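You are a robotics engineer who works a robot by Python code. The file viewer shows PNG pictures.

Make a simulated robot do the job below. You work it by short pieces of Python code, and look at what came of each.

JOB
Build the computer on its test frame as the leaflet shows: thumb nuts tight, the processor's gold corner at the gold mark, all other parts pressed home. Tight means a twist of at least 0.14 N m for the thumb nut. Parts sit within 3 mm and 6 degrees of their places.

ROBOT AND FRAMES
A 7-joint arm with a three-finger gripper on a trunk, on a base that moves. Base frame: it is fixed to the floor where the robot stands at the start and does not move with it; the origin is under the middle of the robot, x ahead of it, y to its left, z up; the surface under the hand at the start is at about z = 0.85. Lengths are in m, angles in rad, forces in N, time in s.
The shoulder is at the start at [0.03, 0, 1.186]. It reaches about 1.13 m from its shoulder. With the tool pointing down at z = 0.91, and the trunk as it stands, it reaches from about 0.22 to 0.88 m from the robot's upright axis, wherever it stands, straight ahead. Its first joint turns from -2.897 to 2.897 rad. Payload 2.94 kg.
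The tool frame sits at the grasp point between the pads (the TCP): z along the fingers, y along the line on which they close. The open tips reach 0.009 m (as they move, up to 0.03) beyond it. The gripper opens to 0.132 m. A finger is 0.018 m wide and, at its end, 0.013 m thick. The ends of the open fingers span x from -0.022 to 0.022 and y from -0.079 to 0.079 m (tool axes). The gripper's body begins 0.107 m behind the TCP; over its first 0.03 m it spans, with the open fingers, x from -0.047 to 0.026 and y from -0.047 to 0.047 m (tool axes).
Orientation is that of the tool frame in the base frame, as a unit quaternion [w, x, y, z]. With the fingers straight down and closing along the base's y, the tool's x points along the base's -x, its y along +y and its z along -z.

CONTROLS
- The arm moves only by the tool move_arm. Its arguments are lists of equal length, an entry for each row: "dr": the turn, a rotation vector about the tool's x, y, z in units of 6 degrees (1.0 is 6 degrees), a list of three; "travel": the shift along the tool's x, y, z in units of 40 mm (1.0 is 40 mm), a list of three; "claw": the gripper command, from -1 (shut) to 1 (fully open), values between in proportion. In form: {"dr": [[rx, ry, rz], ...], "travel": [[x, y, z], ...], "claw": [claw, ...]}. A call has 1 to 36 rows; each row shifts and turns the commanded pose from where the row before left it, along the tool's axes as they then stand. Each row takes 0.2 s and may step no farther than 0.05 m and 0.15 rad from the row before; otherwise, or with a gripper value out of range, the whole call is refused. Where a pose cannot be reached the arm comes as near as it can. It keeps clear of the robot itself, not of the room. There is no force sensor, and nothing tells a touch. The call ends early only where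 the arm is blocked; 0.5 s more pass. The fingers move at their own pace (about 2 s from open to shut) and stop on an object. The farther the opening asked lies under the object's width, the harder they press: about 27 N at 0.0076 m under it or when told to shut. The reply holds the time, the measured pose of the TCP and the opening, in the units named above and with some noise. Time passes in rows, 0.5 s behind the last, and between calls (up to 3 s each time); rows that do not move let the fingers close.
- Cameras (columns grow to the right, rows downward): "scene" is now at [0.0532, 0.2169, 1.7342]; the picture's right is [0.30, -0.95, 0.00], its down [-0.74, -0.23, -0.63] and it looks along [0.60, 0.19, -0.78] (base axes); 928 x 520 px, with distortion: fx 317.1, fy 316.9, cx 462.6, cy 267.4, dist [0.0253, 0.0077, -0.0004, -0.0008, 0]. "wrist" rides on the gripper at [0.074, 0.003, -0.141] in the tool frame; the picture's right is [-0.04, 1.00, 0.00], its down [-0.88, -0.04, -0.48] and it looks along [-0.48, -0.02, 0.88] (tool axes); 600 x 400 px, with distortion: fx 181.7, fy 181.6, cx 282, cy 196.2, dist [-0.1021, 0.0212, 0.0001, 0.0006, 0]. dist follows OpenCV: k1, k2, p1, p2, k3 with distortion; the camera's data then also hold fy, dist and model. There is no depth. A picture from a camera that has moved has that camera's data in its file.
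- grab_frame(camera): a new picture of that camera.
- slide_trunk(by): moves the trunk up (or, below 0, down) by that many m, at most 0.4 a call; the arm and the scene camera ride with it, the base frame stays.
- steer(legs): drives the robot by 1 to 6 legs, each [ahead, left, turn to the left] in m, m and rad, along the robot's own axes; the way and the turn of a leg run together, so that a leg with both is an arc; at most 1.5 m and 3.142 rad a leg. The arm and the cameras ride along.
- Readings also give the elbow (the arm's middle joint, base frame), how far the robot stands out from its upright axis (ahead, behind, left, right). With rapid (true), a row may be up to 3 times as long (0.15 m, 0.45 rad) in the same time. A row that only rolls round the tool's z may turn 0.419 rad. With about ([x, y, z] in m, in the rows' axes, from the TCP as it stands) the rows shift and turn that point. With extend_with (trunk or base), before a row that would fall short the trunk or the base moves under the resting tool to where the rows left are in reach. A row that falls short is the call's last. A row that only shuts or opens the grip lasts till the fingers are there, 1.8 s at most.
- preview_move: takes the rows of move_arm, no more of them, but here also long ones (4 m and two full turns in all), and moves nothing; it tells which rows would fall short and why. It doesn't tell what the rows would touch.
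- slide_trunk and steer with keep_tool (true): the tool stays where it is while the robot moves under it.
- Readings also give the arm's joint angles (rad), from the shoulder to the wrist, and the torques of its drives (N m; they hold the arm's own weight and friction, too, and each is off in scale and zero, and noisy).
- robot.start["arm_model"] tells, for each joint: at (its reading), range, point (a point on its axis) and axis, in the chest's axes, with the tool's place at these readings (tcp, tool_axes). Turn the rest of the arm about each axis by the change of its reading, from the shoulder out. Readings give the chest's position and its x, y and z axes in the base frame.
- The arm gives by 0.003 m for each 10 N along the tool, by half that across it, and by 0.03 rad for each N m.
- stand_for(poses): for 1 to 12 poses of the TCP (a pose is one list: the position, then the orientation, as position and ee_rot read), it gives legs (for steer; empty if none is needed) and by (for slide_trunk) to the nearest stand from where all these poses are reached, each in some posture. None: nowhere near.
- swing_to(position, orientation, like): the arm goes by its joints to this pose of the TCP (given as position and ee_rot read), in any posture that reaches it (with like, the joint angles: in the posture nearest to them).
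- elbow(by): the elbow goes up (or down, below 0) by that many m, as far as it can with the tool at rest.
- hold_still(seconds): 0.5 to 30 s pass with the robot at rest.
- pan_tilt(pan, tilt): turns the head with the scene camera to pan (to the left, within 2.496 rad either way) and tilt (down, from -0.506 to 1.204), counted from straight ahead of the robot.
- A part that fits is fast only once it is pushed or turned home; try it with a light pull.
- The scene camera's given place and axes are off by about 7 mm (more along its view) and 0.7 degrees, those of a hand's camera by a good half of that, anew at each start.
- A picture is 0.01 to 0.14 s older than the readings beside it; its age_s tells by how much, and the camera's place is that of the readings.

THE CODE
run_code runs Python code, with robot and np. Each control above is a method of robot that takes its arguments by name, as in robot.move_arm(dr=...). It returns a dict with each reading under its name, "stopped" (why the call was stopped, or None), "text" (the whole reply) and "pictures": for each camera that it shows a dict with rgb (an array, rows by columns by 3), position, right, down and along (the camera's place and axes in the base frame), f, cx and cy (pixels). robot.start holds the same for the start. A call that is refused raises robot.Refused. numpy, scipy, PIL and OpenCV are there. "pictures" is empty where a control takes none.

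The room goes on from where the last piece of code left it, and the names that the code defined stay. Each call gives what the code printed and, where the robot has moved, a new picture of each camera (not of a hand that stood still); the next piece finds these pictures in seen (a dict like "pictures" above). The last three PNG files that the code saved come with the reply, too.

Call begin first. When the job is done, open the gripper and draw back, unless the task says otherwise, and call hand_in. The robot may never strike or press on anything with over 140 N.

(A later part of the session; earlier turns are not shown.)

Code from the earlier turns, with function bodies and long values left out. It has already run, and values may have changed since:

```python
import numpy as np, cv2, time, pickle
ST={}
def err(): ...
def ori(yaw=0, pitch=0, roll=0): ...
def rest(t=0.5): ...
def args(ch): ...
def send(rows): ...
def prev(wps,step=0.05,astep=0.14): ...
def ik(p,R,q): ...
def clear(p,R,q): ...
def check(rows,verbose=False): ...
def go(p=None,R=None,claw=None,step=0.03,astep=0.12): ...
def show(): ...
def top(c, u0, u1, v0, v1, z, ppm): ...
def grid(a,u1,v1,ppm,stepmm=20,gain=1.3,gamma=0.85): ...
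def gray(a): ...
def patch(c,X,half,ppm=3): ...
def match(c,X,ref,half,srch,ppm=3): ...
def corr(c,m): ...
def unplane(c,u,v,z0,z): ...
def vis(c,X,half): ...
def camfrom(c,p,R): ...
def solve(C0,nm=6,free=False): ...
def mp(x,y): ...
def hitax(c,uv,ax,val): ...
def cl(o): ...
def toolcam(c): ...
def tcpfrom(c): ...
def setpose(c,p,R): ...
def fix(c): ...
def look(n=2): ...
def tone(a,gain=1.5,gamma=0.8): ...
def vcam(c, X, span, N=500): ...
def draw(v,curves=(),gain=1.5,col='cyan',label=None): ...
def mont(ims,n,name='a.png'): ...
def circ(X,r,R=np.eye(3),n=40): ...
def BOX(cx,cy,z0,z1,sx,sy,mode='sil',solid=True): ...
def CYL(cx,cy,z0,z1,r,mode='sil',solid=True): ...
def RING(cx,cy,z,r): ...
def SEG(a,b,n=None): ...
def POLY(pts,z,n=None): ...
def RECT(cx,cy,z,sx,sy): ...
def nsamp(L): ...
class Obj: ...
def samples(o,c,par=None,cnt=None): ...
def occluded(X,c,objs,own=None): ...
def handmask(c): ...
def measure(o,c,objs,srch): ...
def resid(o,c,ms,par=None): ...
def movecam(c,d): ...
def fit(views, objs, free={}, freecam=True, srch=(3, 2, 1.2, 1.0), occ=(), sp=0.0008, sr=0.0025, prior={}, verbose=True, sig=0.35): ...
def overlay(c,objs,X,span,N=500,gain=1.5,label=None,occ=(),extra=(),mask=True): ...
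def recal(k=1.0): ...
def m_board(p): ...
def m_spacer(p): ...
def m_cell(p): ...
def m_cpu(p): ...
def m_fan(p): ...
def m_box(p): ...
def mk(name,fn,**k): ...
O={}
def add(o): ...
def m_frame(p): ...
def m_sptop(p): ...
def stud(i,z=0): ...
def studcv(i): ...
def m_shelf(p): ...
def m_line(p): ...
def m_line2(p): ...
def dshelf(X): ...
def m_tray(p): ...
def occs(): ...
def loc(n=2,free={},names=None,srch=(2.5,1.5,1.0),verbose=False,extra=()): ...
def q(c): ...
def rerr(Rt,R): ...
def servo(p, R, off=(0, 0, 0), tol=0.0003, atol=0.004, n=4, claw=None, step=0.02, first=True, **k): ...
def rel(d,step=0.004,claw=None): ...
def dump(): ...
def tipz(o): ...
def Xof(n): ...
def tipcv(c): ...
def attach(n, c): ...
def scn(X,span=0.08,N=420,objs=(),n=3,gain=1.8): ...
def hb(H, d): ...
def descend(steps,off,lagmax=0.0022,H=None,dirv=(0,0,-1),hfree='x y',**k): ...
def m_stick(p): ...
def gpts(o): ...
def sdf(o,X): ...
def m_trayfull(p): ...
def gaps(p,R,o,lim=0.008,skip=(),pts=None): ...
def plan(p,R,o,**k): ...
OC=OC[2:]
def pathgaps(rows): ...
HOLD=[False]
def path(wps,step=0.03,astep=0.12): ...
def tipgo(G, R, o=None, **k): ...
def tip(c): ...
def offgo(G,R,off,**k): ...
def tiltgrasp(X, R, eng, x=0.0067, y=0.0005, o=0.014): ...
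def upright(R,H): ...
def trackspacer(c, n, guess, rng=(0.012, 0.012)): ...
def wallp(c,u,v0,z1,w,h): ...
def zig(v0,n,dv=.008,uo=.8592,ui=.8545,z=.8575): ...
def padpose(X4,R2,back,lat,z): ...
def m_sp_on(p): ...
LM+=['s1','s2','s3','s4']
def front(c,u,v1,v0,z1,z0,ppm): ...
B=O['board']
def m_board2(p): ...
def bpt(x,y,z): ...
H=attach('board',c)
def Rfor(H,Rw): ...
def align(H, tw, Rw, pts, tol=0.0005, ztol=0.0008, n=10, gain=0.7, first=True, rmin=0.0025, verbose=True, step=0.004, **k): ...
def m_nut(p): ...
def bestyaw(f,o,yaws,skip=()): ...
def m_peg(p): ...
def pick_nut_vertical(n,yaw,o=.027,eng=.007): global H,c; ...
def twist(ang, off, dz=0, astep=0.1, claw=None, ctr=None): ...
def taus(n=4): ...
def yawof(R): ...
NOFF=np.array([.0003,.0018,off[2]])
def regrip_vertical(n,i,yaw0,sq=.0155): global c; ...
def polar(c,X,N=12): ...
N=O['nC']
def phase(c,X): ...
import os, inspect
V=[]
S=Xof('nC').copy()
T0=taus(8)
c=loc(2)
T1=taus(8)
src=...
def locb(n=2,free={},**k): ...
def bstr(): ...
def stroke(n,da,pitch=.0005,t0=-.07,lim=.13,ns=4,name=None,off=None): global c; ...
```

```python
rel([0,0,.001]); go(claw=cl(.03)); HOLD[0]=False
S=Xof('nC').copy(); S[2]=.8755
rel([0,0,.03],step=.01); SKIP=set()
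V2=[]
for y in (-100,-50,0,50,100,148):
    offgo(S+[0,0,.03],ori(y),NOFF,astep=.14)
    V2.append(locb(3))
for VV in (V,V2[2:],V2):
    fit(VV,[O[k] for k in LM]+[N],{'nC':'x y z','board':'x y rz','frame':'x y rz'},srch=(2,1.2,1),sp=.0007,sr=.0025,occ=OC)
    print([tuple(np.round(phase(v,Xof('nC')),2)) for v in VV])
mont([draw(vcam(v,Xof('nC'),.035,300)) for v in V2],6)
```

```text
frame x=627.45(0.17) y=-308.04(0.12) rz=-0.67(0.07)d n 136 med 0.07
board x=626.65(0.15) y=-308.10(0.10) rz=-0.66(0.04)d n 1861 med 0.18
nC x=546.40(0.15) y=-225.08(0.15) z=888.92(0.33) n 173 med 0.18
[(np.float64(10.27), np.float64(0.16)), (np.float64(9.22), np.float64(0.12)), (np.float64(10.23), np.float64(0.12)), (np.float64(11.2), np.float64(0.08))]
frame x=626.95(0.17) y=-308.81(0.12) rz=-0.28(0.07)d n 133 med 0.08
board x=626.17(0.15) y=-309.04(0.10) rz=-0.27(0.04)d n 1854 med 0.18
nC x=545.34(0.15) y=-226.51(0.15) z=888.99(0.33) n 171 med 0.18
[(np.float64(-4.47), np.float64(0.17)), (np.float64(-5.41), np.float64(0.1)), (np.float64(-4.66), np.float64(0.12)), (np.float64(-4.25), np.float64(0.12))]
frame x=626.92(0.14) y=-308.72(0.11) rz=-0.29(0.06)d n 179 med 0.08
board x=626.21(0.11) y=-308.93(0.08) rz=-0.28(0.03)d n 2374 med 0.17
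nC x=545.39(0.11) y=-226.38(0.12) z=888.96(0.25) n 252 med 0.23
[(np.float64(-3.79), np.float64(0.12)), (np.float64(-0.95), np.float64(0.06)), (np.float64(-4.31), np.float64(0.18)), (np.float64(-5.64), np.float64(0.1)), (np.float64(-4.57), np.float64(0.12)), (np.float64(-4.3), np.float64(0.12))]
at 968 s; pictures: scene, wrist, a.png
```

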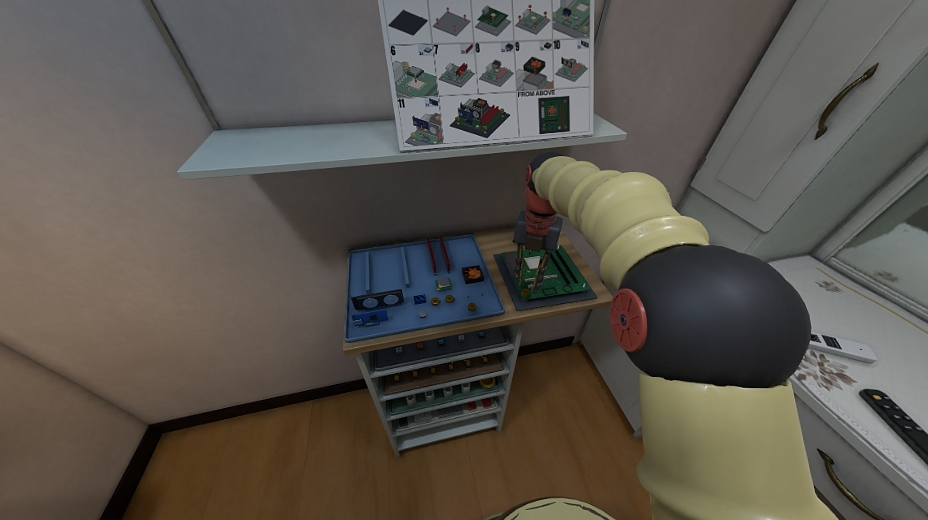

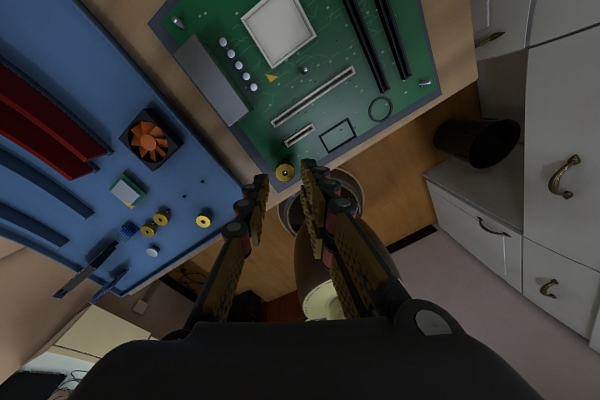

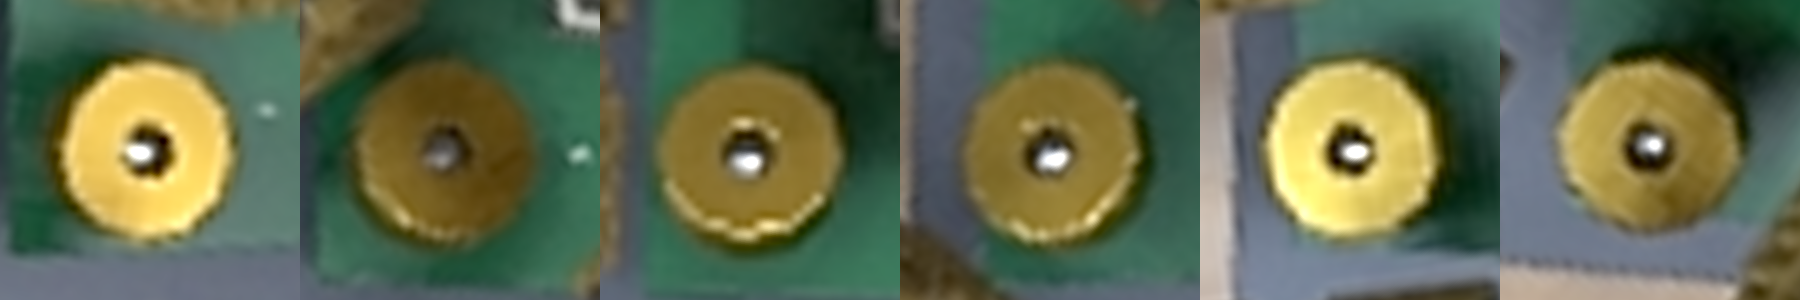

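```python
S=Xof('nC').copy(); S[2]=.8755
SKIP={'nC'}
offgo(S+[0,0,.03],ori(5),NOFF,astep=.14)
c=servo(S+[0,0,.012],ori(5),off=NOFF,tol=.0008,n=2,step=.01)
for y in (5,-20,-45): print(y,gaps(S-[0,0,.004]-ori(y)@NOFF,ori(y),.0205,skip=SKIP))
go(claw=cl(.026))
c=servo(S-[0,0,.0035],ori(5),off=NOFF,tol=.0006,n=3,step=.004)
def tau7(n=10):
    L=[]
    for i in range(n): rest(.5); L.append(ST['tau'][6])
    return np.array(L)
t0=tau7(20); print('base',t0.mean(),t0.std())
c0=locb(4)
go(claw=-1); HOLD[0]=True; rest(.5); show(); c=locb(4); print((c['p']+c['R']@NOFF)*1000, phase(c,Xof('nC')))
t1=tau7(12); print('gripped',t1.mean())
mont([draw(vcam(v,Xof('nC'),.06,600),tipcv(v)) for v in (c0,c)],2)
```

```text
servo [0.68 3.24 1.72] [2.6 0.8 4.3] sd [0.09 0.11 0.11]
  servo [-0.16 -0.09 -0.16] [2.8 2.5 3.3] sd [0.09 0.11 0.1 ]
5 {'frame': 6.7, 'board': 4.0, 's3': 4.6}
-20 {'frame': 6.8, 'board': 4.0, 's3': 4.3}
-45 {'frame': 6.8, 'board': 4.0, 's3': 4.4}
  servo [-0.06 -0.54 -0.73] [0.  0.9 3.2] sd [0.07 0.1  0.09]
  servo [-0.24 -0.49 -0.69] [-0.1  0.6  3.5] sd [0.07 0.1  0.09]
  servo [ 0.06  0.31 -0.37] [-0.2 -0.3  3.3] sd [0.07 0.1  0.09]
base -0.098 0.0464327470649756
p [ 0.5465 -0.2269  0.9089] err mm [-1.2 -0.5  2.4] rot [-0.001 -0.012  0.021] open 0.0202 q [ 0.18 -0.14  0.87  1.21  0.    1.19 -0.28] clr 0.082
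[ 545.1358 -225.9041  872.1266] (np.float64(-3.71706600464846), np.float64(0.08865218220025628))
gripped -0.07166666666666667
at 995 s; pictures: scene, wrist, a.png
```

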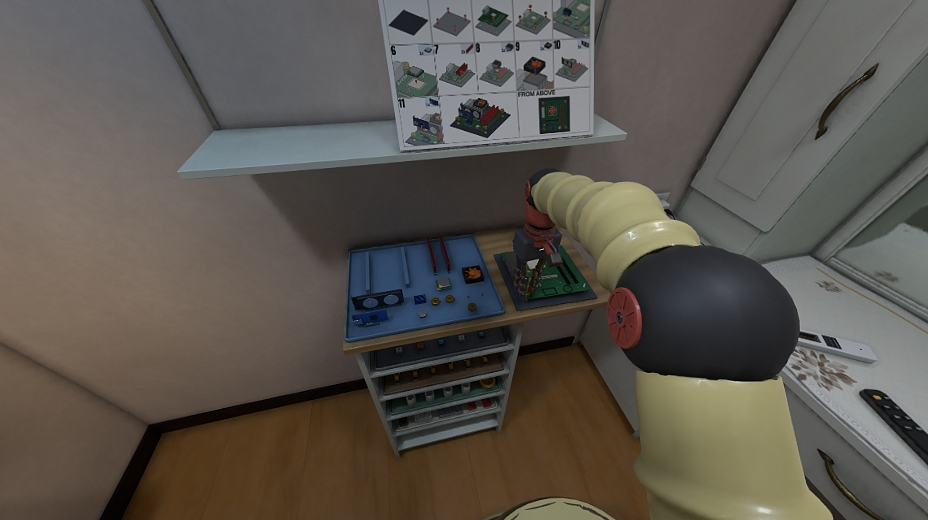

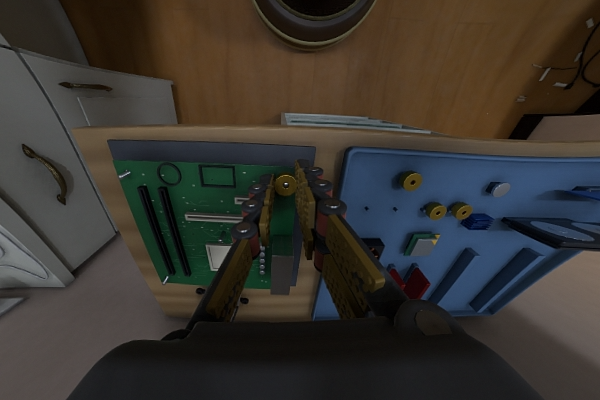

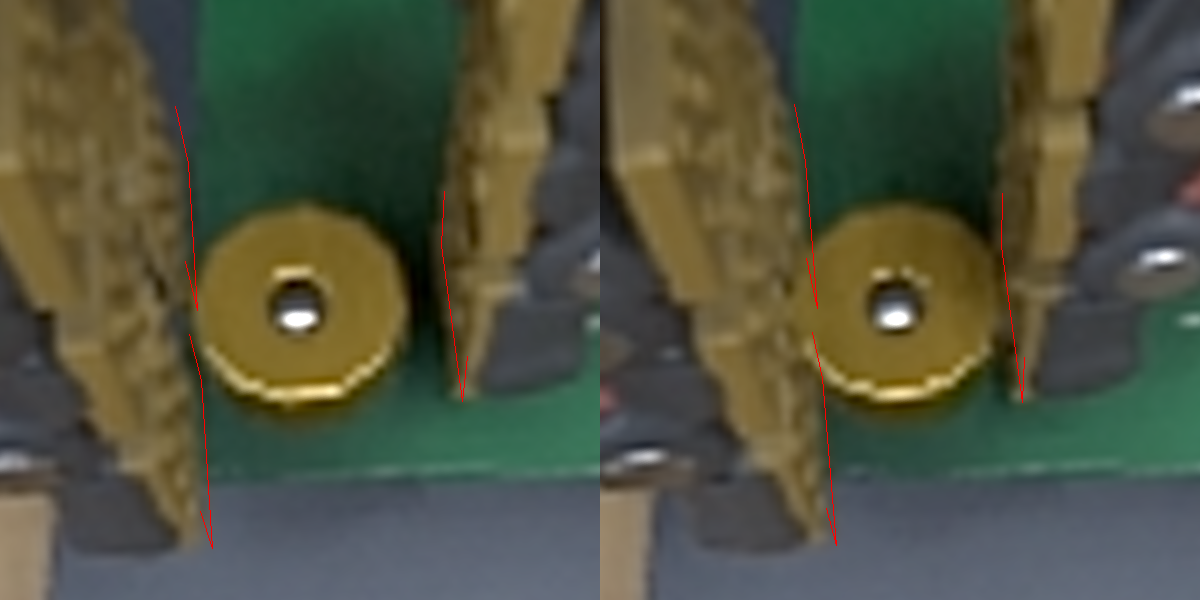

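```python
LOG=[]
def probe(n,da,off,name,t0=-.085,ns=8,ctr=None):
    global c
    for k in range(n):
        twist(-da,off); t1=ST['tau'][6]; e,a=err(); T=tau7(ns); c=locb(4); x=c['p']+c['R']@off; y=yawof(c['R']); ph,am=phase(c,Xof(name))
        print('yaw %.1f'%y,np.round(x*1000,1),'first %.2f early %.3f late %.3f'%(t1-t0,T[:ns//2].mean()-t0,T[ns//2:].mean()-t0),'lag %.1f'%(a[2]*1000),'o',ST['open'],'ph %.1f (%.2f)'%(ph,am),bstr())
        LOG.append((y,t1,T))
print(err())
probe(8,3,NOFF,'nC')
```

```text
(array([-0.0012, -0.0005,  0.0024]), array([-0.0012, -0.0116,  0.0209]))
yaw 2.4 [ 545.2 -225.8  872.1] first 0.15 early 0.108 late 0.040 lag 25.2 o 0.0202 ph -5.9 (0.13) B 626.2 -308.8 -0.35
yaw -0.8 [ 545.2 -225.8  872. ] first 0.18 early 0.050 late 0.075 lag 20.3 o 0.0202 ph -5.2 (0.12) B 626.5 -308.9 -0.35
yaw -3.9 [ 545.1 -225.5  871.9] first 0.14 early 0.118 late 0.073 lag 17.4 o 0.0202 ph -7.8 (0.13) B 626.4 -308.7 -0.34
yaw -6.9 [ 544.8 -225.4  872. ] first 0.01 early 0.092 late 0.062 lag 18.7 o 0.0202 ph -5.3 (0.15) B 626.3 -308.9 -0.33
yaw -9.7 [ 544.7 -225.2  872.1] first 0.12 early 0.117 late 0.062 lag 22.7 o 0.0202 ph -6.0 (0.06) B 626.2 -309.1 -0.33
yaw -12.8 [ 544.4 -225.   872.1] first 0.26 early 0.108 late 0.055 lag 22.5 o 0.0202 ph -6.7 (0.14) B 626.2 -309.2 -0.31
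yaw -15.6 [ 544.1 -224.9  872.2] first 0.32 early 0.140 late 0.108 lag 26.7 o 0.0202 ph -10.3 (0.11) B 626.1 -309.3 -0.30
yaw -18.6 [ 543.9 -224.7  872.4] first 0.32 early 0.068 late 0.088 lag 26.7 o 0.0205 ph -10.6 (0.10) B 626.4 -309.7 -0.31
at 1032 s; pictures: scene, wrist
```

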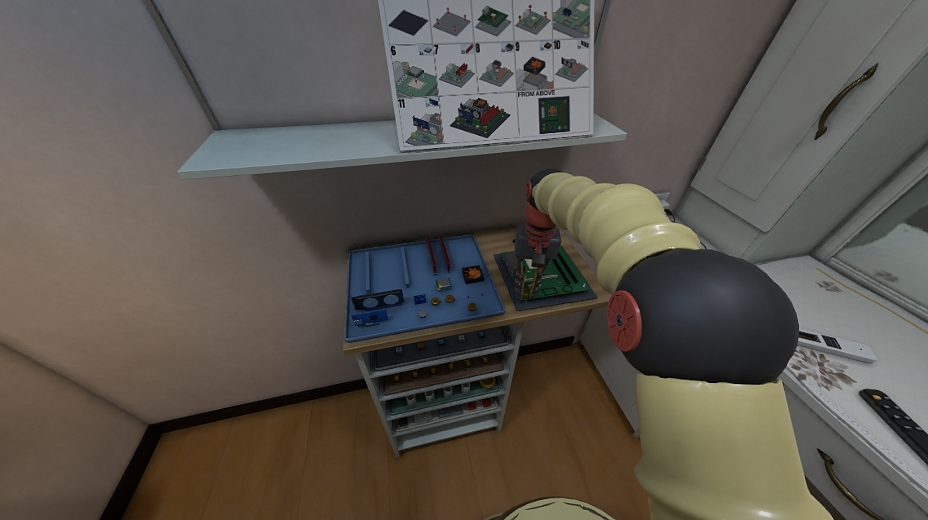

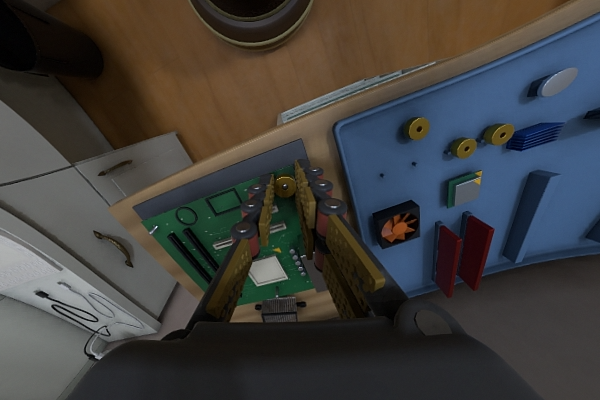

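```python
probe(4,3,NOFF,'nC',ns=4)
go(claw=cl(.03)); HOLD[0]=False; rel([0,0,.012])
twist(35,NOFF); twist(-3,NOFF)
L=[]
for k in range(14):
    twist(-3,NOFF); t1=ST['tau'][6]; e,a=err(); T=tau7(4); L.append([t1+.085,*(T+.085),a[2]*1000])
L=np.array(L); print(np.round(L,2)); print(L.mean(0))
c=locb(4); print(phase(c,Xof('nC')))
```

```text
yaw -21.5 [ 544.1 -224.6  872.3] first 0.20 early 0.080 late 0.110 lag 29.0 o 0.0206 ph -11.4 (0.08) B 626.3 -309.7 -0.40
yaw -24.6 [ 544.4 -224.7  872.3] first 0.10 early 0.105 late 0.070 lag 25.4 o 0.021 ph -7.5 (0.04) B 626.3 -309.6 -0.29
yaw -28.0 [ 545.4 -225.7  872.3] first 0.07 early 0.040 late -0.025 lag 17.7 o 0.0203 ph -11.7 (0.08) B 626.4 -309.7 -0.24
yaw -30.8 [ 545.6 -226.   872.3] first 0.17 early 0.100 late 0.045 lag 20.0 o 0.0203 ph -13.4 (0.09) B 626.4 -309.5 -0.24
[[ 0.01  0.05 -0.08  0.03  0.01 17.35]
 [ 0.1  -0.02  0.08 -0.08  0.01 18.32]
 [ 0.12  0.06 -0.02 -0.02  0.04 18.09]
 [ 0.06  0.01  0.04  0.02  0.02 13.87]
 [-0.02 -0.03  0.01  0.04  0.05 17.85]
 [-0.03  0.05 -0.04  0.06  0.04 15.89]
 [ 0.05  0.14  0.01  0.06  0.02 12.09]
 [-0.04  0.01  0.05 -0.02 -0.04 18.46]
 [ 0.05 -0.1   0.06  0.02  0.03 16.84]
 [ 0.01 -0.04  0.06  0.01 -0.06 15.21]
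 [ 0.01 -0.12 -0.04 -0.04  0.12 15.5 ]
 [ 0.05  0.04 -0.02  0.06 -0.   15.73]
 [-0.06 -0.04  0.03  0.03 -0.04 11.95]
 [ 0.02 -0.03  0.06  0.02 -0.02 17.95]]
[ 0.0207 -0.0057  0.01    0.01    0.0093 16.0798]
(np.float64(-11.50585546934421), np.float64(0.12658503197478121))
at 1084 s; pictures: scene, wrist
```

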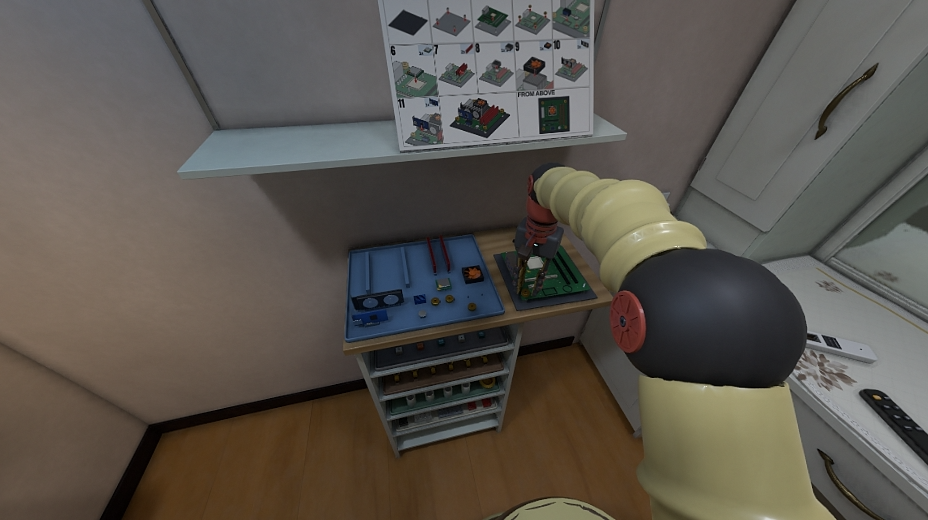

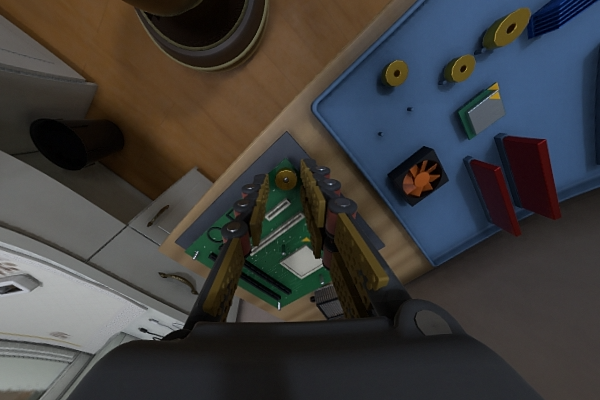

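```python
SKIP=set(); rel([0,0,.035],step=.015)
if 'nC' not in LM: LM.append('nC')
print(LM, O['nD'])
X=Xof('nD')
print(bestyaw(lambda y:(X-[0,0,.008]-ori(y)@[0,0,tipz(.027)],ori(y)),.027,range(-90,91,30),skip={'nD'}))
tipgo(X+[0,0,.05],ori(0),.028)
c=locb(3,free={'nD':'x y','nA':'x y','nB':'x y'},verbose=True); print(q(c)); show()
mont([overlay(c,[O[k] for k in LM],Xof('nD')+[.02,.04,0],.16,N=700)],1)
```

```text
['frame', 'nA', 'nB', 'nD', 'cell', 'cpu', 'fan', 'chip', 'ram1', 'ram2', 'board', 'nC'] nD x=543.85 y=-85.24 z=867.21 rx=0.00d ry=0.00d rz=0.00d h=9.30 r=10.30 rh=2.72
[(-90, 0.6, 'rims'), (-60, -0.3, 'rims'), (-30, 5.8, 'rims'), (0, 5.6, 'rims'), (30, -1.9, 'rims'), (60, -1.9, 'rims'), (90, 0.3, 'rims')]
nA x=580.54(0.61) y=4.58(0.58) n 12 med 0.09
nD x=544.55(0.26) y=-85.04(0.22) n 56 med 0.22
board x=626.31(0.22) y=-309.21(0.20) rz=-0.35(0.09)d n 553 med 0.12
nA:12/0.09 nD:56/0.22 cell:37/0.26 fan:89/0.12 chip:42/0.18 ram2:69/0.13 board:553/0.12 nC:44/0.28
p [ 0.5421 -0.0839  0.9476] err mm [-3.7 -0.6  3.6] rot [ 0.004 -0.006  0.016] open 0.0278 q [-0.09 -0.17  0.84  1.21  0.    1.26  0.07] clr 0.079
at 1087 s; pictures: scene, wrist, a.png
```

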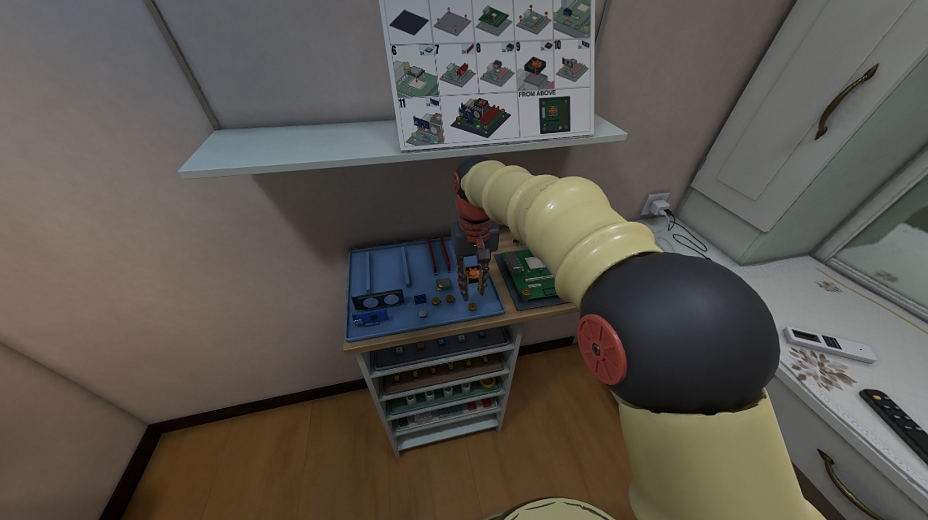

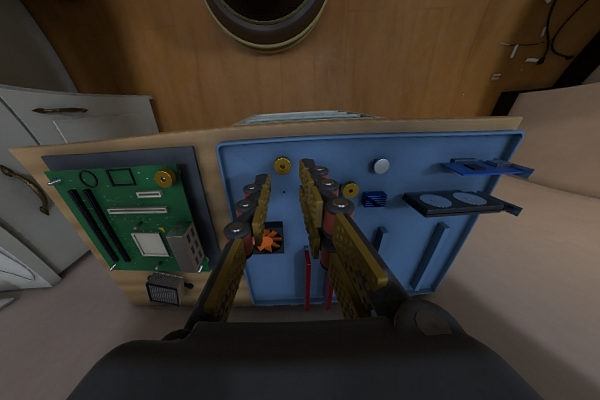

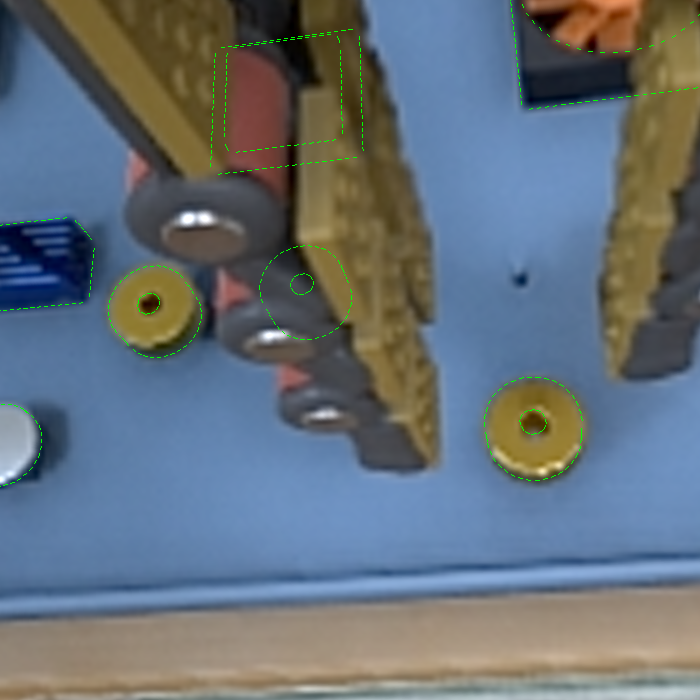

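```python
SKIP={'nD'}
pick_nut_vertical('nD',0,o=.027,eng=.007)
print(H); show()
mont([overlay(c,[H],H.wpose(c)[0],.05,N=500,extra=tipcv(c))],1)
```

```text
nD x=543.87(0.18) y=-85.32(0.19) n 56 med 0.22
  servo [ 2.1  -0.56 -0.91] [-6.7 -2.8 -3.9] sd [0.1  0.12 0.11]
nD x=543.76(0.17) y=-85.34(0.18) n 56 med 0.22
  servo [-1.19 -0.03  1.05] [-6.7 -3.3 -4.1] sd [0.09 0.11 0.11]
  servo [ 0.52 -0.79 -0.01] [ 4.4  2.3 -4.2] sd [0.08 0.09 0.1 ]
  servo [1.11 0.02 0.41] [ 4.2  2.4 -4.2] sd [0.08 0.09 0.1 ]
  servo [ 0.21  0.23 -0.04] [ 3.9  2.9 -4.4] sd [0.08 0.09 0.1 ]
{'rims': 5.4, 'floor': 7.3, 'nD': 2.9}
p [ 0.5429 -0.0853  0.8915] err mm [-5.  -0.3  4.1] rot [ 0.002 -0.007  0.018] open 0.0204 q [-0.09 -0.18  0.93  1.22 -0.    1.16  0.08] clr 0.087
nD_h x=0.06 y=0.77 z=24.02 rx=0.00d ry=0.00d rz=0.00d h=9.30 r=10.30 rh=2.72
nD_h x=-0.25(0.17) y=1.44(0.23) n 36 med 0.27
nD_h x=0.02(0.17) y=1.78(0.18) n 37 med 0.18
nD_h x=0.02 y=1.78 z=24.02 rx=0.00d ry=0.00d rz=0.00d h=9.30 r=10.30 rh=2.72
p [ 0.5432 -0.0856  0.9391] err mm [-4.7 -0.7  4.7] rot [ 0.002 -0.007  0.018] open 0.0204 q [-0.09 -0.18  0.87  1.2  -0.    1.25  0.08] clr 0.079
at 1095 s; pictures: scene, wrist, a.png
```

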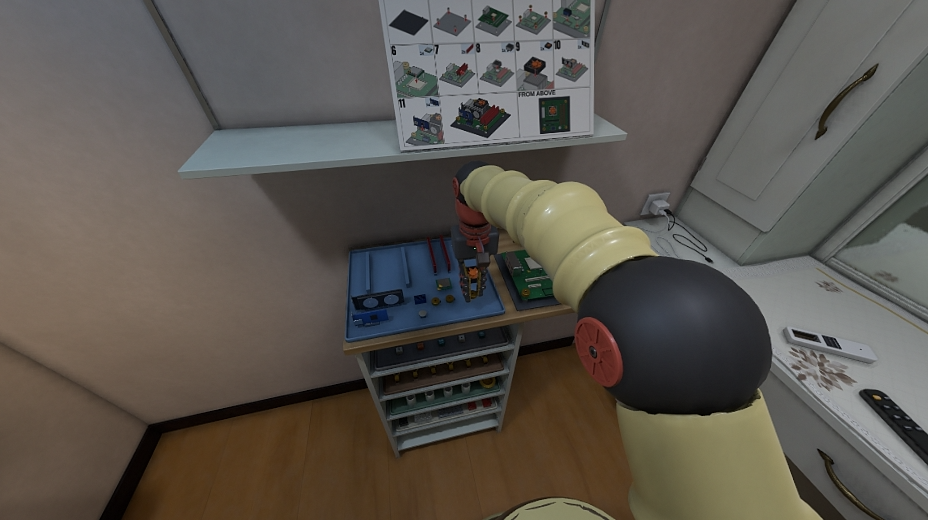

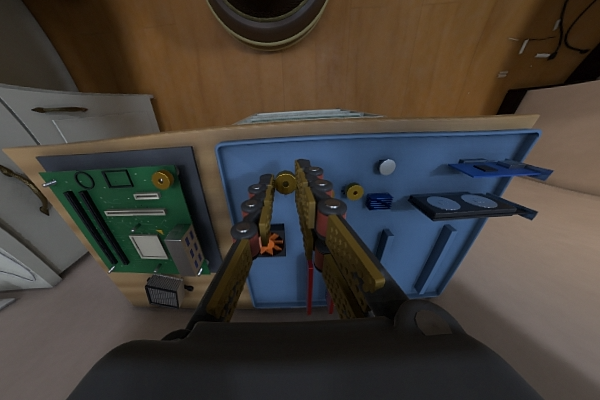

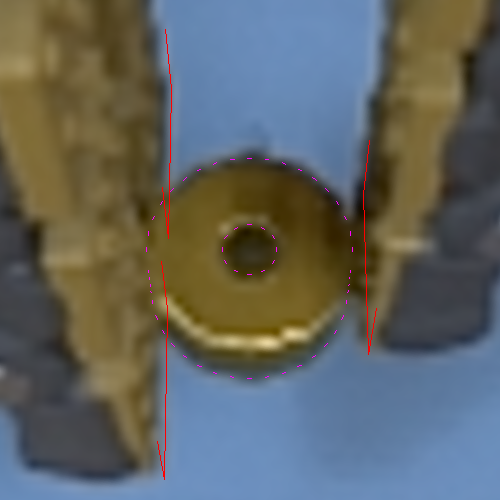

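```python
print(hb(H,0),hb(H,.014))
SKIP=set()
rel([0,0,.02],step=.02)
S=stud(1,0); S[2]=.8885
V=[]
for y in (0,70,140):
    R=upright(ori(y),H); offgo(S+[0,0,.025],R,hb(H,.014),astep=.14); V.append(locb(3)); show()
def m_stud(p): return [CYL(0,0,-p['h'],-.002,p['r'],'side'),]
fit(V,[O[k] for k in LM],{'board':'x y rz','frame':'x y rz'},srch=(2,1.2,1),sp=.0007,sr=.0025,occ=OC+[H])
print(stud(1),bpt(-.082,-.082,0))
mont([overlay(v,[B,H],stud(1,.028),.05,N=500,extra=studcv(1)) for v in V],3)
```

```text
[0.     0.0018 0.024 ] [0.     0.0018 0.038 ]
p [ 0.5492 -0.393   0.9497] err mm [ 0.5 -2.   1.4] rot [-0.    -0.005  0.014] open 0.0204 q [ 0.44  0.02  0.78  1.02 -0.    1.32 -0.44] clr 0.079
p [ 0.5515 -0.3914  0.9514] err mm [ 1.2 -1.4  3.1] rot [ 0.002 -0.012  0.013] open 0.0204 q [ 0.44  0.02  0.76  1.04  0.01  1.3  -1.67] clr 0.079
p [ 0.5501 -0.3906  0.9506] err mm [ 0.3 -2.5  2.3] rot [ 0.003 -0.013  0.012] open 0.0204 q [ 0.44  0.02  0.77  1.04  0.01  1.31 -2.89] clr 0.080
frame x=626.87(0.20) y=-309.00(0.28) rz=-0.33(0.10)d n 53 med 0.08
board x=626.12(0.15) y=-309.17(0.16) rz=-0.30(0.05)d n 954 med 0.14
[ 0.5444 -0.3905  0.8566] [ 0.5437 -0.3907  0.8753]
at 1104 s; pictures: scene, wrist, a.png
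```

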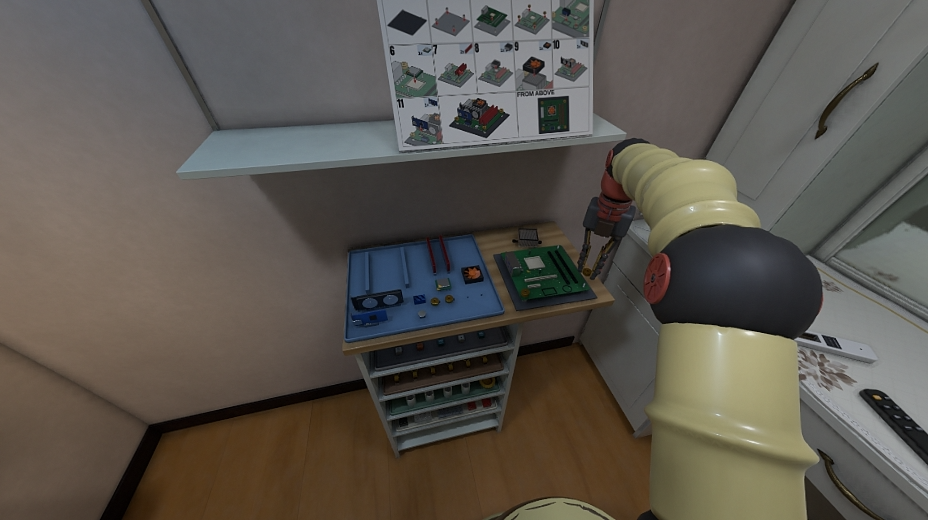

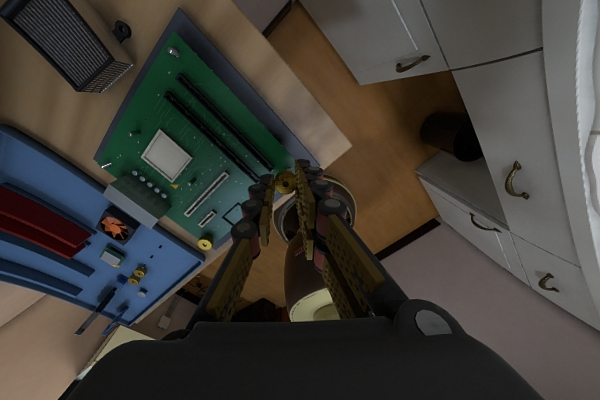

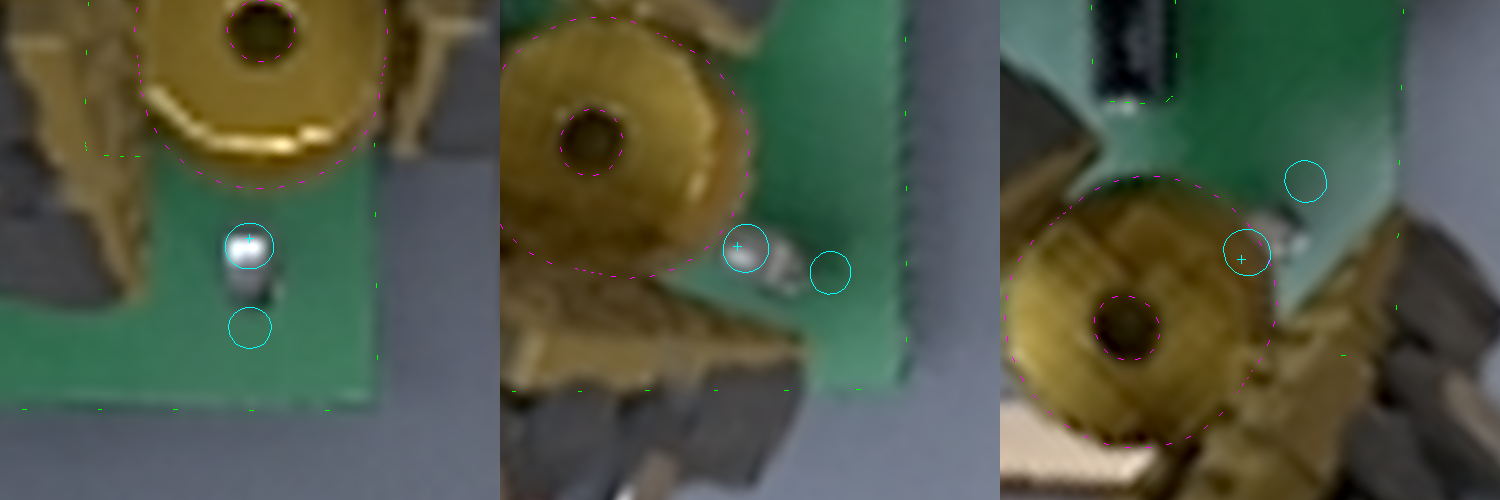

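```python
R=upright(ori(138),H); off=hb(H,.014)
S=stud(1,0); S[2]=.8905
c=servo(S,R,off=off,tol=.0004,atol=.008,n=5,step=.01,names=[a for a in LM if a!='frame'])
SKIP={'frame'}
c,ok=descend([.002,.002,.002,.002,.002,.0015,.0015,.001],off,lagmax=.002,H=H)
print(ok)
```

```text
servo [-5.24 -0.92 -0.11] [-3.8 -2.8  4. ] sd [0.1  0.08 0.2 ]
  servo [ 0.68  0.21 -0.72] [-2.9 -0.7  3.7] sd [0.11 0.08 0.2 ]
  servo [-0.16 -0.07  0.93] [-3.  -2.7  4. ] sd [0.11 0.08 0.2 ]
  servo [-0.43 -0.56 -0.18] [-3.2 -2.5  4. ] sd [0.11 0.08 0.2 ]
  servo [-0.53  0.05 -0.29] [-3.5 -3.   3.8] sd [0.11 0.08 0.2 ]
  servo [0.43 0.41 0.5 ] [-3.4 -2.7  3.8] sd [0.11 0.08 0.2 ]
[ 544.34 -391.01  887.91] lag -0.10 dtau [ 0.1 -0.7 -0.5] o 0.0204 [0.21 0.02]
[ 544.78 -390.79  885.75] lag -0.25 dtau [-0.1 -0.2  0.4] o 0.0204 [0.22 0.03]
[ 544.81 -390.35  883.9 ] lag -0.10 dtau [-0.3  0.1  0.3] o 0.0204 [0.19 0.11]
[ 544.42 -390.27  882.06] lag 0.05 dtau [-0.1  0.8  0.8] o 0.0204 [0.24 0.09]
[ 544.58 -390.46  879.91] lag -0.09 dtau [-1.5  0.7  0.9] o 0.0204 [0.31 0.02]
[ 544.32 -390.77  878.24] lag -0.26 dtau [-0.4  0.5  1. ] o 0.0204 [ 0.33 -0.01]
[ 544.35 -390.76  878.21] lag 1.20 dtau [1.9 2.5 1.7] o 0.0204 [ 0.39 -0.17]
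[ 544.32 -390.78  878.2 ] lag 2.20 dtau [3.1 2.7 2.7] o 0.0204 [ 0.37 -0.12]
False
at 1112 s; pictures: scene, wrist
```

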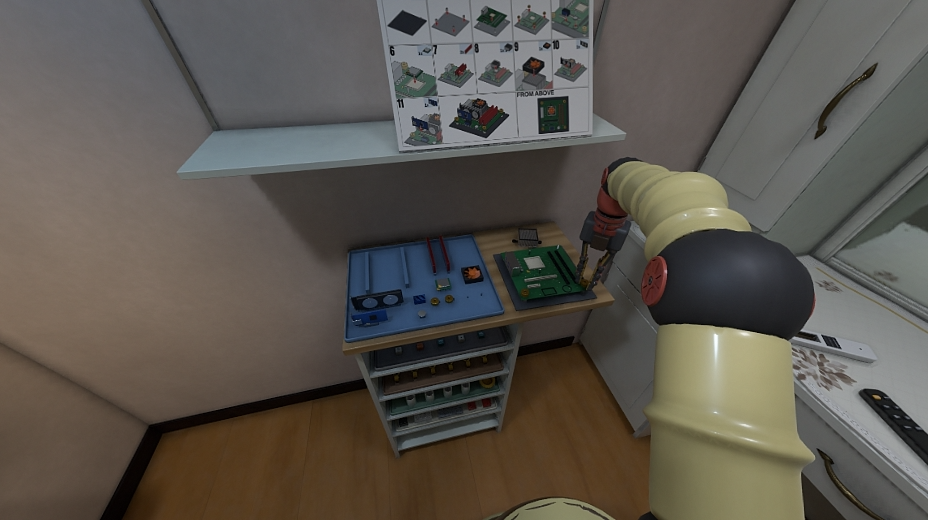

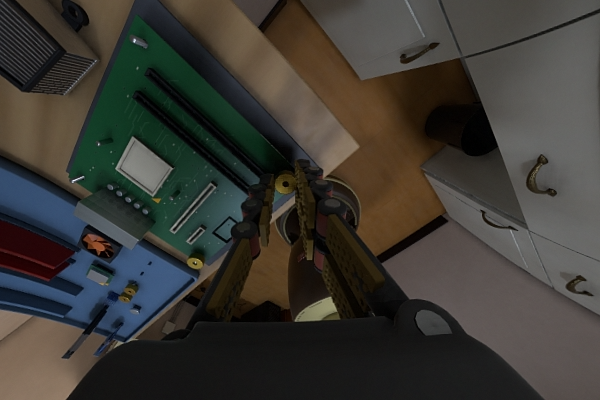

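```python
rel([0,0,.001]); SKIP={'frame','nD'}
NOFF2=hb(H,.014)
ND=O['nD']; S=stud(1,0); ND.par.update(x=S[0],y=S[1],z=.8922,on=1)
def spin(ang,n,off,name,pitch=.0009,t0=-.085,lim=.16):
    global c
    for k in range(n):
        twist(-ang,off,dz=-pitch*ang/360); t1=ST['tau'][6]-t0; c=locb(2); x=c['p']+c['R']@off; y=yawof(c['R']); ph,am=phase(c,Xof(name))
        print('yaw %.1f'%y,np.round(x*1000,2),'first %.2f'%t1,'o',ST['open'],'inhand %.1f (%.2f)'%((ph-y)%30,am),bstr())
        if t1>lim: return True
    return False
spin(40,8,NOFF2,'nD'); show()
```

```text
yaw 98.0 [ 544.16 -390.84  877.99] first -0.03 o 0.0204 inhand 29.4 (0.13) B 626.2 -309.4 -0.13
yaw 57.9 [ 543.95 -390.12  877.54] first 0.06 o 0.0204 inhand 29.4 (0.08) B 625.7 -309.1 -0.37
yaw 17.9 [ 544.3  -390.29  877.26] first 0.03 o 0.0204 inhand 3.2 (0.15) B 625.7 -309.5 -0.37
yaw -22.0 [ 544.49 -390.03  877.48] first -0.06 o 0.0204 inhand 3.6 (0.12) B 625.9 -308.9 -0.37
yaw -61.8 [ 544.99 -390.11  877.64] first 0.12 o 0.0204 inhand 9.6 (0.06) B 626.4 -308.7 -0.26
yaw -101.9 [ 545.68 -390.84  877.43] first 0.01 o 0.0204 inhand 4.7 (0.06) B 627.2 -309.4 -0.35
yaw -141.9 [ 544.63 -390.54  877.16] first -0.03 o 0.0204 inhand 1.5 (0.11) B 626.1 -308.8 -0.26
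yaw 177.9 [ 543.96 -390.82  876.99] first 0.07 o 0.0204 inhand 2.0 (0.09) B 625.9 -309.4 -0.45
p [ 0.5444 -0.3891  0.9148] err mm [ 1.4 -0.4  3.6] rot [-0.001 -0.012  0.018] open 0.0204 q [ 0.44 -0.01  0.83  1.07  0.    1.24  2.73] clr 0.087
at 1126 s; pictures: scene, wrist
```

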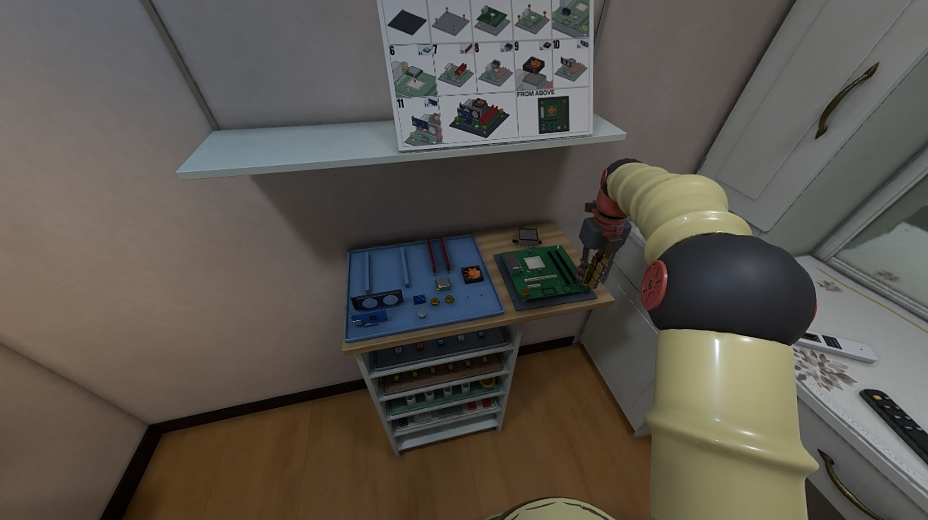

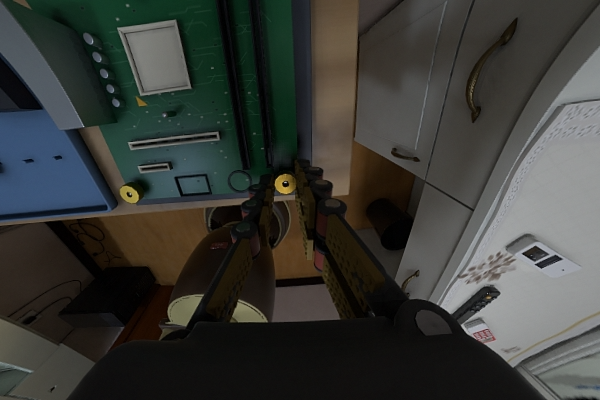

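```python
src='''
def unwind(name,off,back,yaw1,zmin=.8755,deep=0,sq=.012,o=.029):
    global c
    rel([0,0,.001]); go(claw=cl(o)); HOLD[0]=False; rel([0,0,.002]); N=O[name]; V=[]
    for k in range(4):
        twist(back/4,off,astep=.14); V.append(locb(2))
    fit(V,[O[k] for k in LM if k!='frame']+[N],{name:'x y z','board':'x y rz'},srch=(2,1.2,1),sp=.0007,sr=.0025,occ=OC,verbose=False)
    print(name,np.round(Xof(name)*1000,2),'phase',[round(phase(v,Xof(name))[0],1) for v in V],bstr())
    S=Xof(name).copy(); S[2]=max(S[2]-.014,zmin)-deep
    c=servo(S,ori(yaw1),off=off,tol=.0006,n=3,first=False,names=[a for a in LM if a!='frame'])
    go(claw=cl(sq)); HOLD[0]=True
'''
open('lib25.py','w').write(src); exec(src)
NOFF=np.array([.0002,.0018,.0378])
unwind('nD',NOFF,320,138)
spin(40,8,NOFF,'nD'); show()
```

```text
nD [ 544.38 -390.88  891.62] phase [np.float64(0.8), np.float64(1.3), np.float64(-2.0), np.float64(-2.6)] B 626.0 -309.2 -0.26
  servo [-0.09  0.01 -2.12] [-5.  -0.3 -0.3] sd [0.1  0.08 0.19]
  servo [-0.02 -0.26 -0.08] [-4.3 -0.8  0.7] sd [0.1  0.08 0.19]
yaw 98.3 [ 544.06 -391.54  877.71] first 0.04 o 0.0204 inhand 10.5 (0.07) B 626.0 -309.6 -0.15
yaw 58.0 [ 543.8  -391.07  877.62] first -0.04 o 0.0204 inhand 13.2 (0.08) B 626.1 -309.5 -0.37
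yaw 18.3 [ 543.92 -390.27  877.27] first -0.04 o 0.0204 inhand 11.3 (0.06) B 625.7 -309.4 -0.38
yaw -21.8 [ 544.25 -389.97  877.19] first 0.12 o 0.0204 inhand 12.2 (0.15) B 625.9 -309.0 -0.34
yaw -61.5 [ 544.35 -389.91  877.43] first 0.11 o 0.0204 inhand 9.6 (0.14) B 626.1 -308.8 -0.35
yaw -101.9 [ 545.93 -389.99  877.37] first 0.07 o 0.0204 inhand 18.9 (0.05) B 627.5 -308.8 -0.36
yaw -141.7 [ 544.71 -390.33  877.1 ] first -0.09 o 0.0204 inhand 12.4 (0.07) B 626.1 -308.8 -0.27
yaw 178.3 [ 544.19 -390.98  877.13] first 0.01 o 0.0204 inhand 11.8 (0.11) B 625.9 -309.6 -0.42
p [ 0.5441 -0.3911  0.9137] err mm [ 1.2 -2.4  2.5] rot [ 0.005 -0.012  0.025] open 0.0204 q [0.44 0.   0.82 1.08 0.01 1.24 2.72] clr 0.087
at 1153 s; pictures: scene, wrist
```

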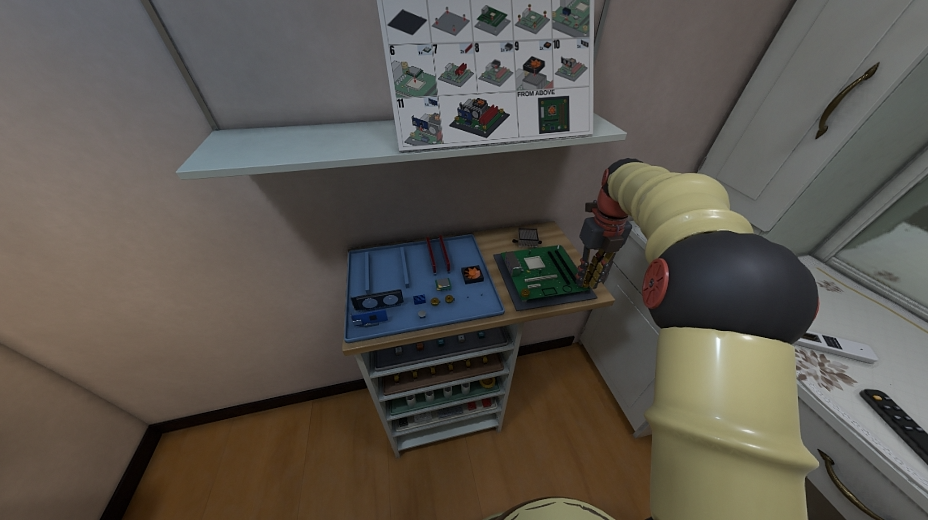

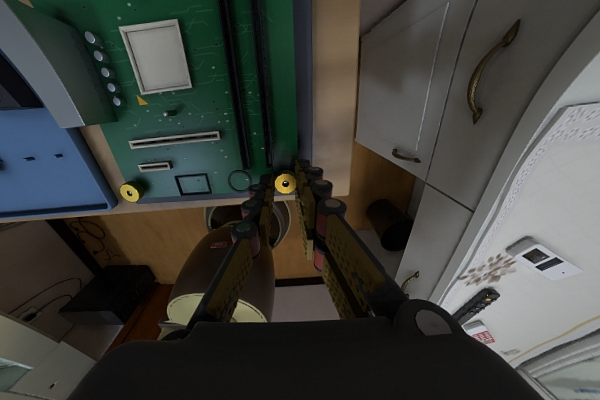

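```python
for rep in range(2):
    unwind('nD',NOFF,320,138)
    if spin(40,8,NOFF,'nD',lim=.2): break
show()
```

```text
nD [ 544.37 -390.61  890.87] phase [np.float64(10.7), np.float64(11.6), np.float64(12.6), np.float64(11.9)] B 626.0 -309.2 -0.25
  servo [-0.62  0.4  -4.45] [-7.2 -2.1 -6.4] sd [0.1  0.08 0.19]
  servo [ 0.24 -0.4   0.3 ] [-7.6 -1.7 -7.2] sd [0.1  0.08 0.19]
yaw 98.3 [ 543.88 -390.72  876.58] first -0.15 o 0.0204 inhand 24.0 (0.12) B 626.1 -309.4 -0.12
yaw 58.2 [ 544.39 -389.98  876.49] first -0.03 o 0.0204 inhand 20.3 (0.09) B 626.4 -309.0 -0.45
yaw 18.4 [ 544.87 -390.06  876.18] first -0.01 o 0.0204 inhand 25.0 (0.13) B 626.2 -309.1 -0.30
yaw -21.6 [ 544.75 -390.15  876.3 ] first 0.10 o 0.0204 inhand 23.9 (0.03) B 626.0 -309.0 -0.32
yaw -61.4 [ 545.34 -390.18  876.64] first 0.07 o 0.0204 inhand 23.2 (0.03) B 626.8 -308.7 -0.26
yaw -101.4 [ 545.14 -390.31  876.31] first 0.11 o 0.0204 inhand 24.2 (0.10) B 626.6 -308.8 -0.33
yaw -141.4 [ 545.03 -390.47  876.02] first -0.03 o 0.0204 inhand 24.1 (0.08) B 626.3 -308.6 -0.11
yaw 178.6 [ 544.03 -390.88  876.16] first 0.05 o 0.0204 inhand 22.9 (0.10) B 625.9 -309.4 -0.45
nD [ 544.28 -390.79  890.24] phase [np.float64(-8.5), np.float64(-7.4), np.float64(-10.2), np.float64(-11.2)] B 626.0 -309.2 -0.26
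  servo [-0.2   0.18 -2.7 ] [ -4.   -5.6 -11.4] sd [0.1  0.08 0.19]
  servo [ 1.06 -0.12 -0.85] [-3.1  1.8 -1.5] sd [0.1  0.08 0.19]
  servo [ 0.85  0.11 -0.78] [-3.1  1.4 -1.5] sd [0.1  0.08 0.19]
  servo [-0.68  0.48  0.22] [-3.4  1.3 -1.3] sd [0.1  0.08 0.19]
yaw 98.1 [ 543.96 -390.64  876.04] first -0.02 o 0.0204 inhand 1.8 (0.12) B 626.2 -309.0 -0.16
yaw 58.2 [ 543.27 -390.25  875.83] first 0.03 o 0.0204 inhand 1.7 (0.09) B 625.7 -309.2 -0.58
yaw 18.0 [ 543.78 -390.09  875.44] first -0.09 o 0.0204 inhand 4.9 (0.13) B 625.5 -309.3 -0.43
yaw -21.9 [ 544.47 -389.91  875.49] first -0.01 o 0.0204 inhand 5.5 (0.15) B 626.0 -308.9 -0.36
yaw -61.8 [ 544.8  -389.91  875.66] first 0.03 o 0.0204 inhand 1.5 (0.04) B 626.4 -308.8 -0.41
yaw -102.0 [ 545.8  -390.29  875.52] first 0.01 o 0.0204 inhand 9.5 (0.05) B 627.4 -309.1 -0.45
yaw -141.8 [ 544.78 -390.49  875.13] first -0.09 o 0.0204 inhand 5.5 (0.05) B 626.1 -308.7 -0.22
yaw 178.2 [ 544.2  -390.98  875.21] first 0.06 o 0.0204 inhand 5.3 (0.10) B 625.9 -309.4 -0.41
p [ 0.5444 -0.3904  0.9127] err mm [ 1.1 -2.3  5.4] rot [-0.    -0.006  0.034] open 0.0204 q [0.44 0.01 0.81 1.09 0.   1.23 2.72] clr 0.088
at 1208 s; pictures: scene, wrist
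```

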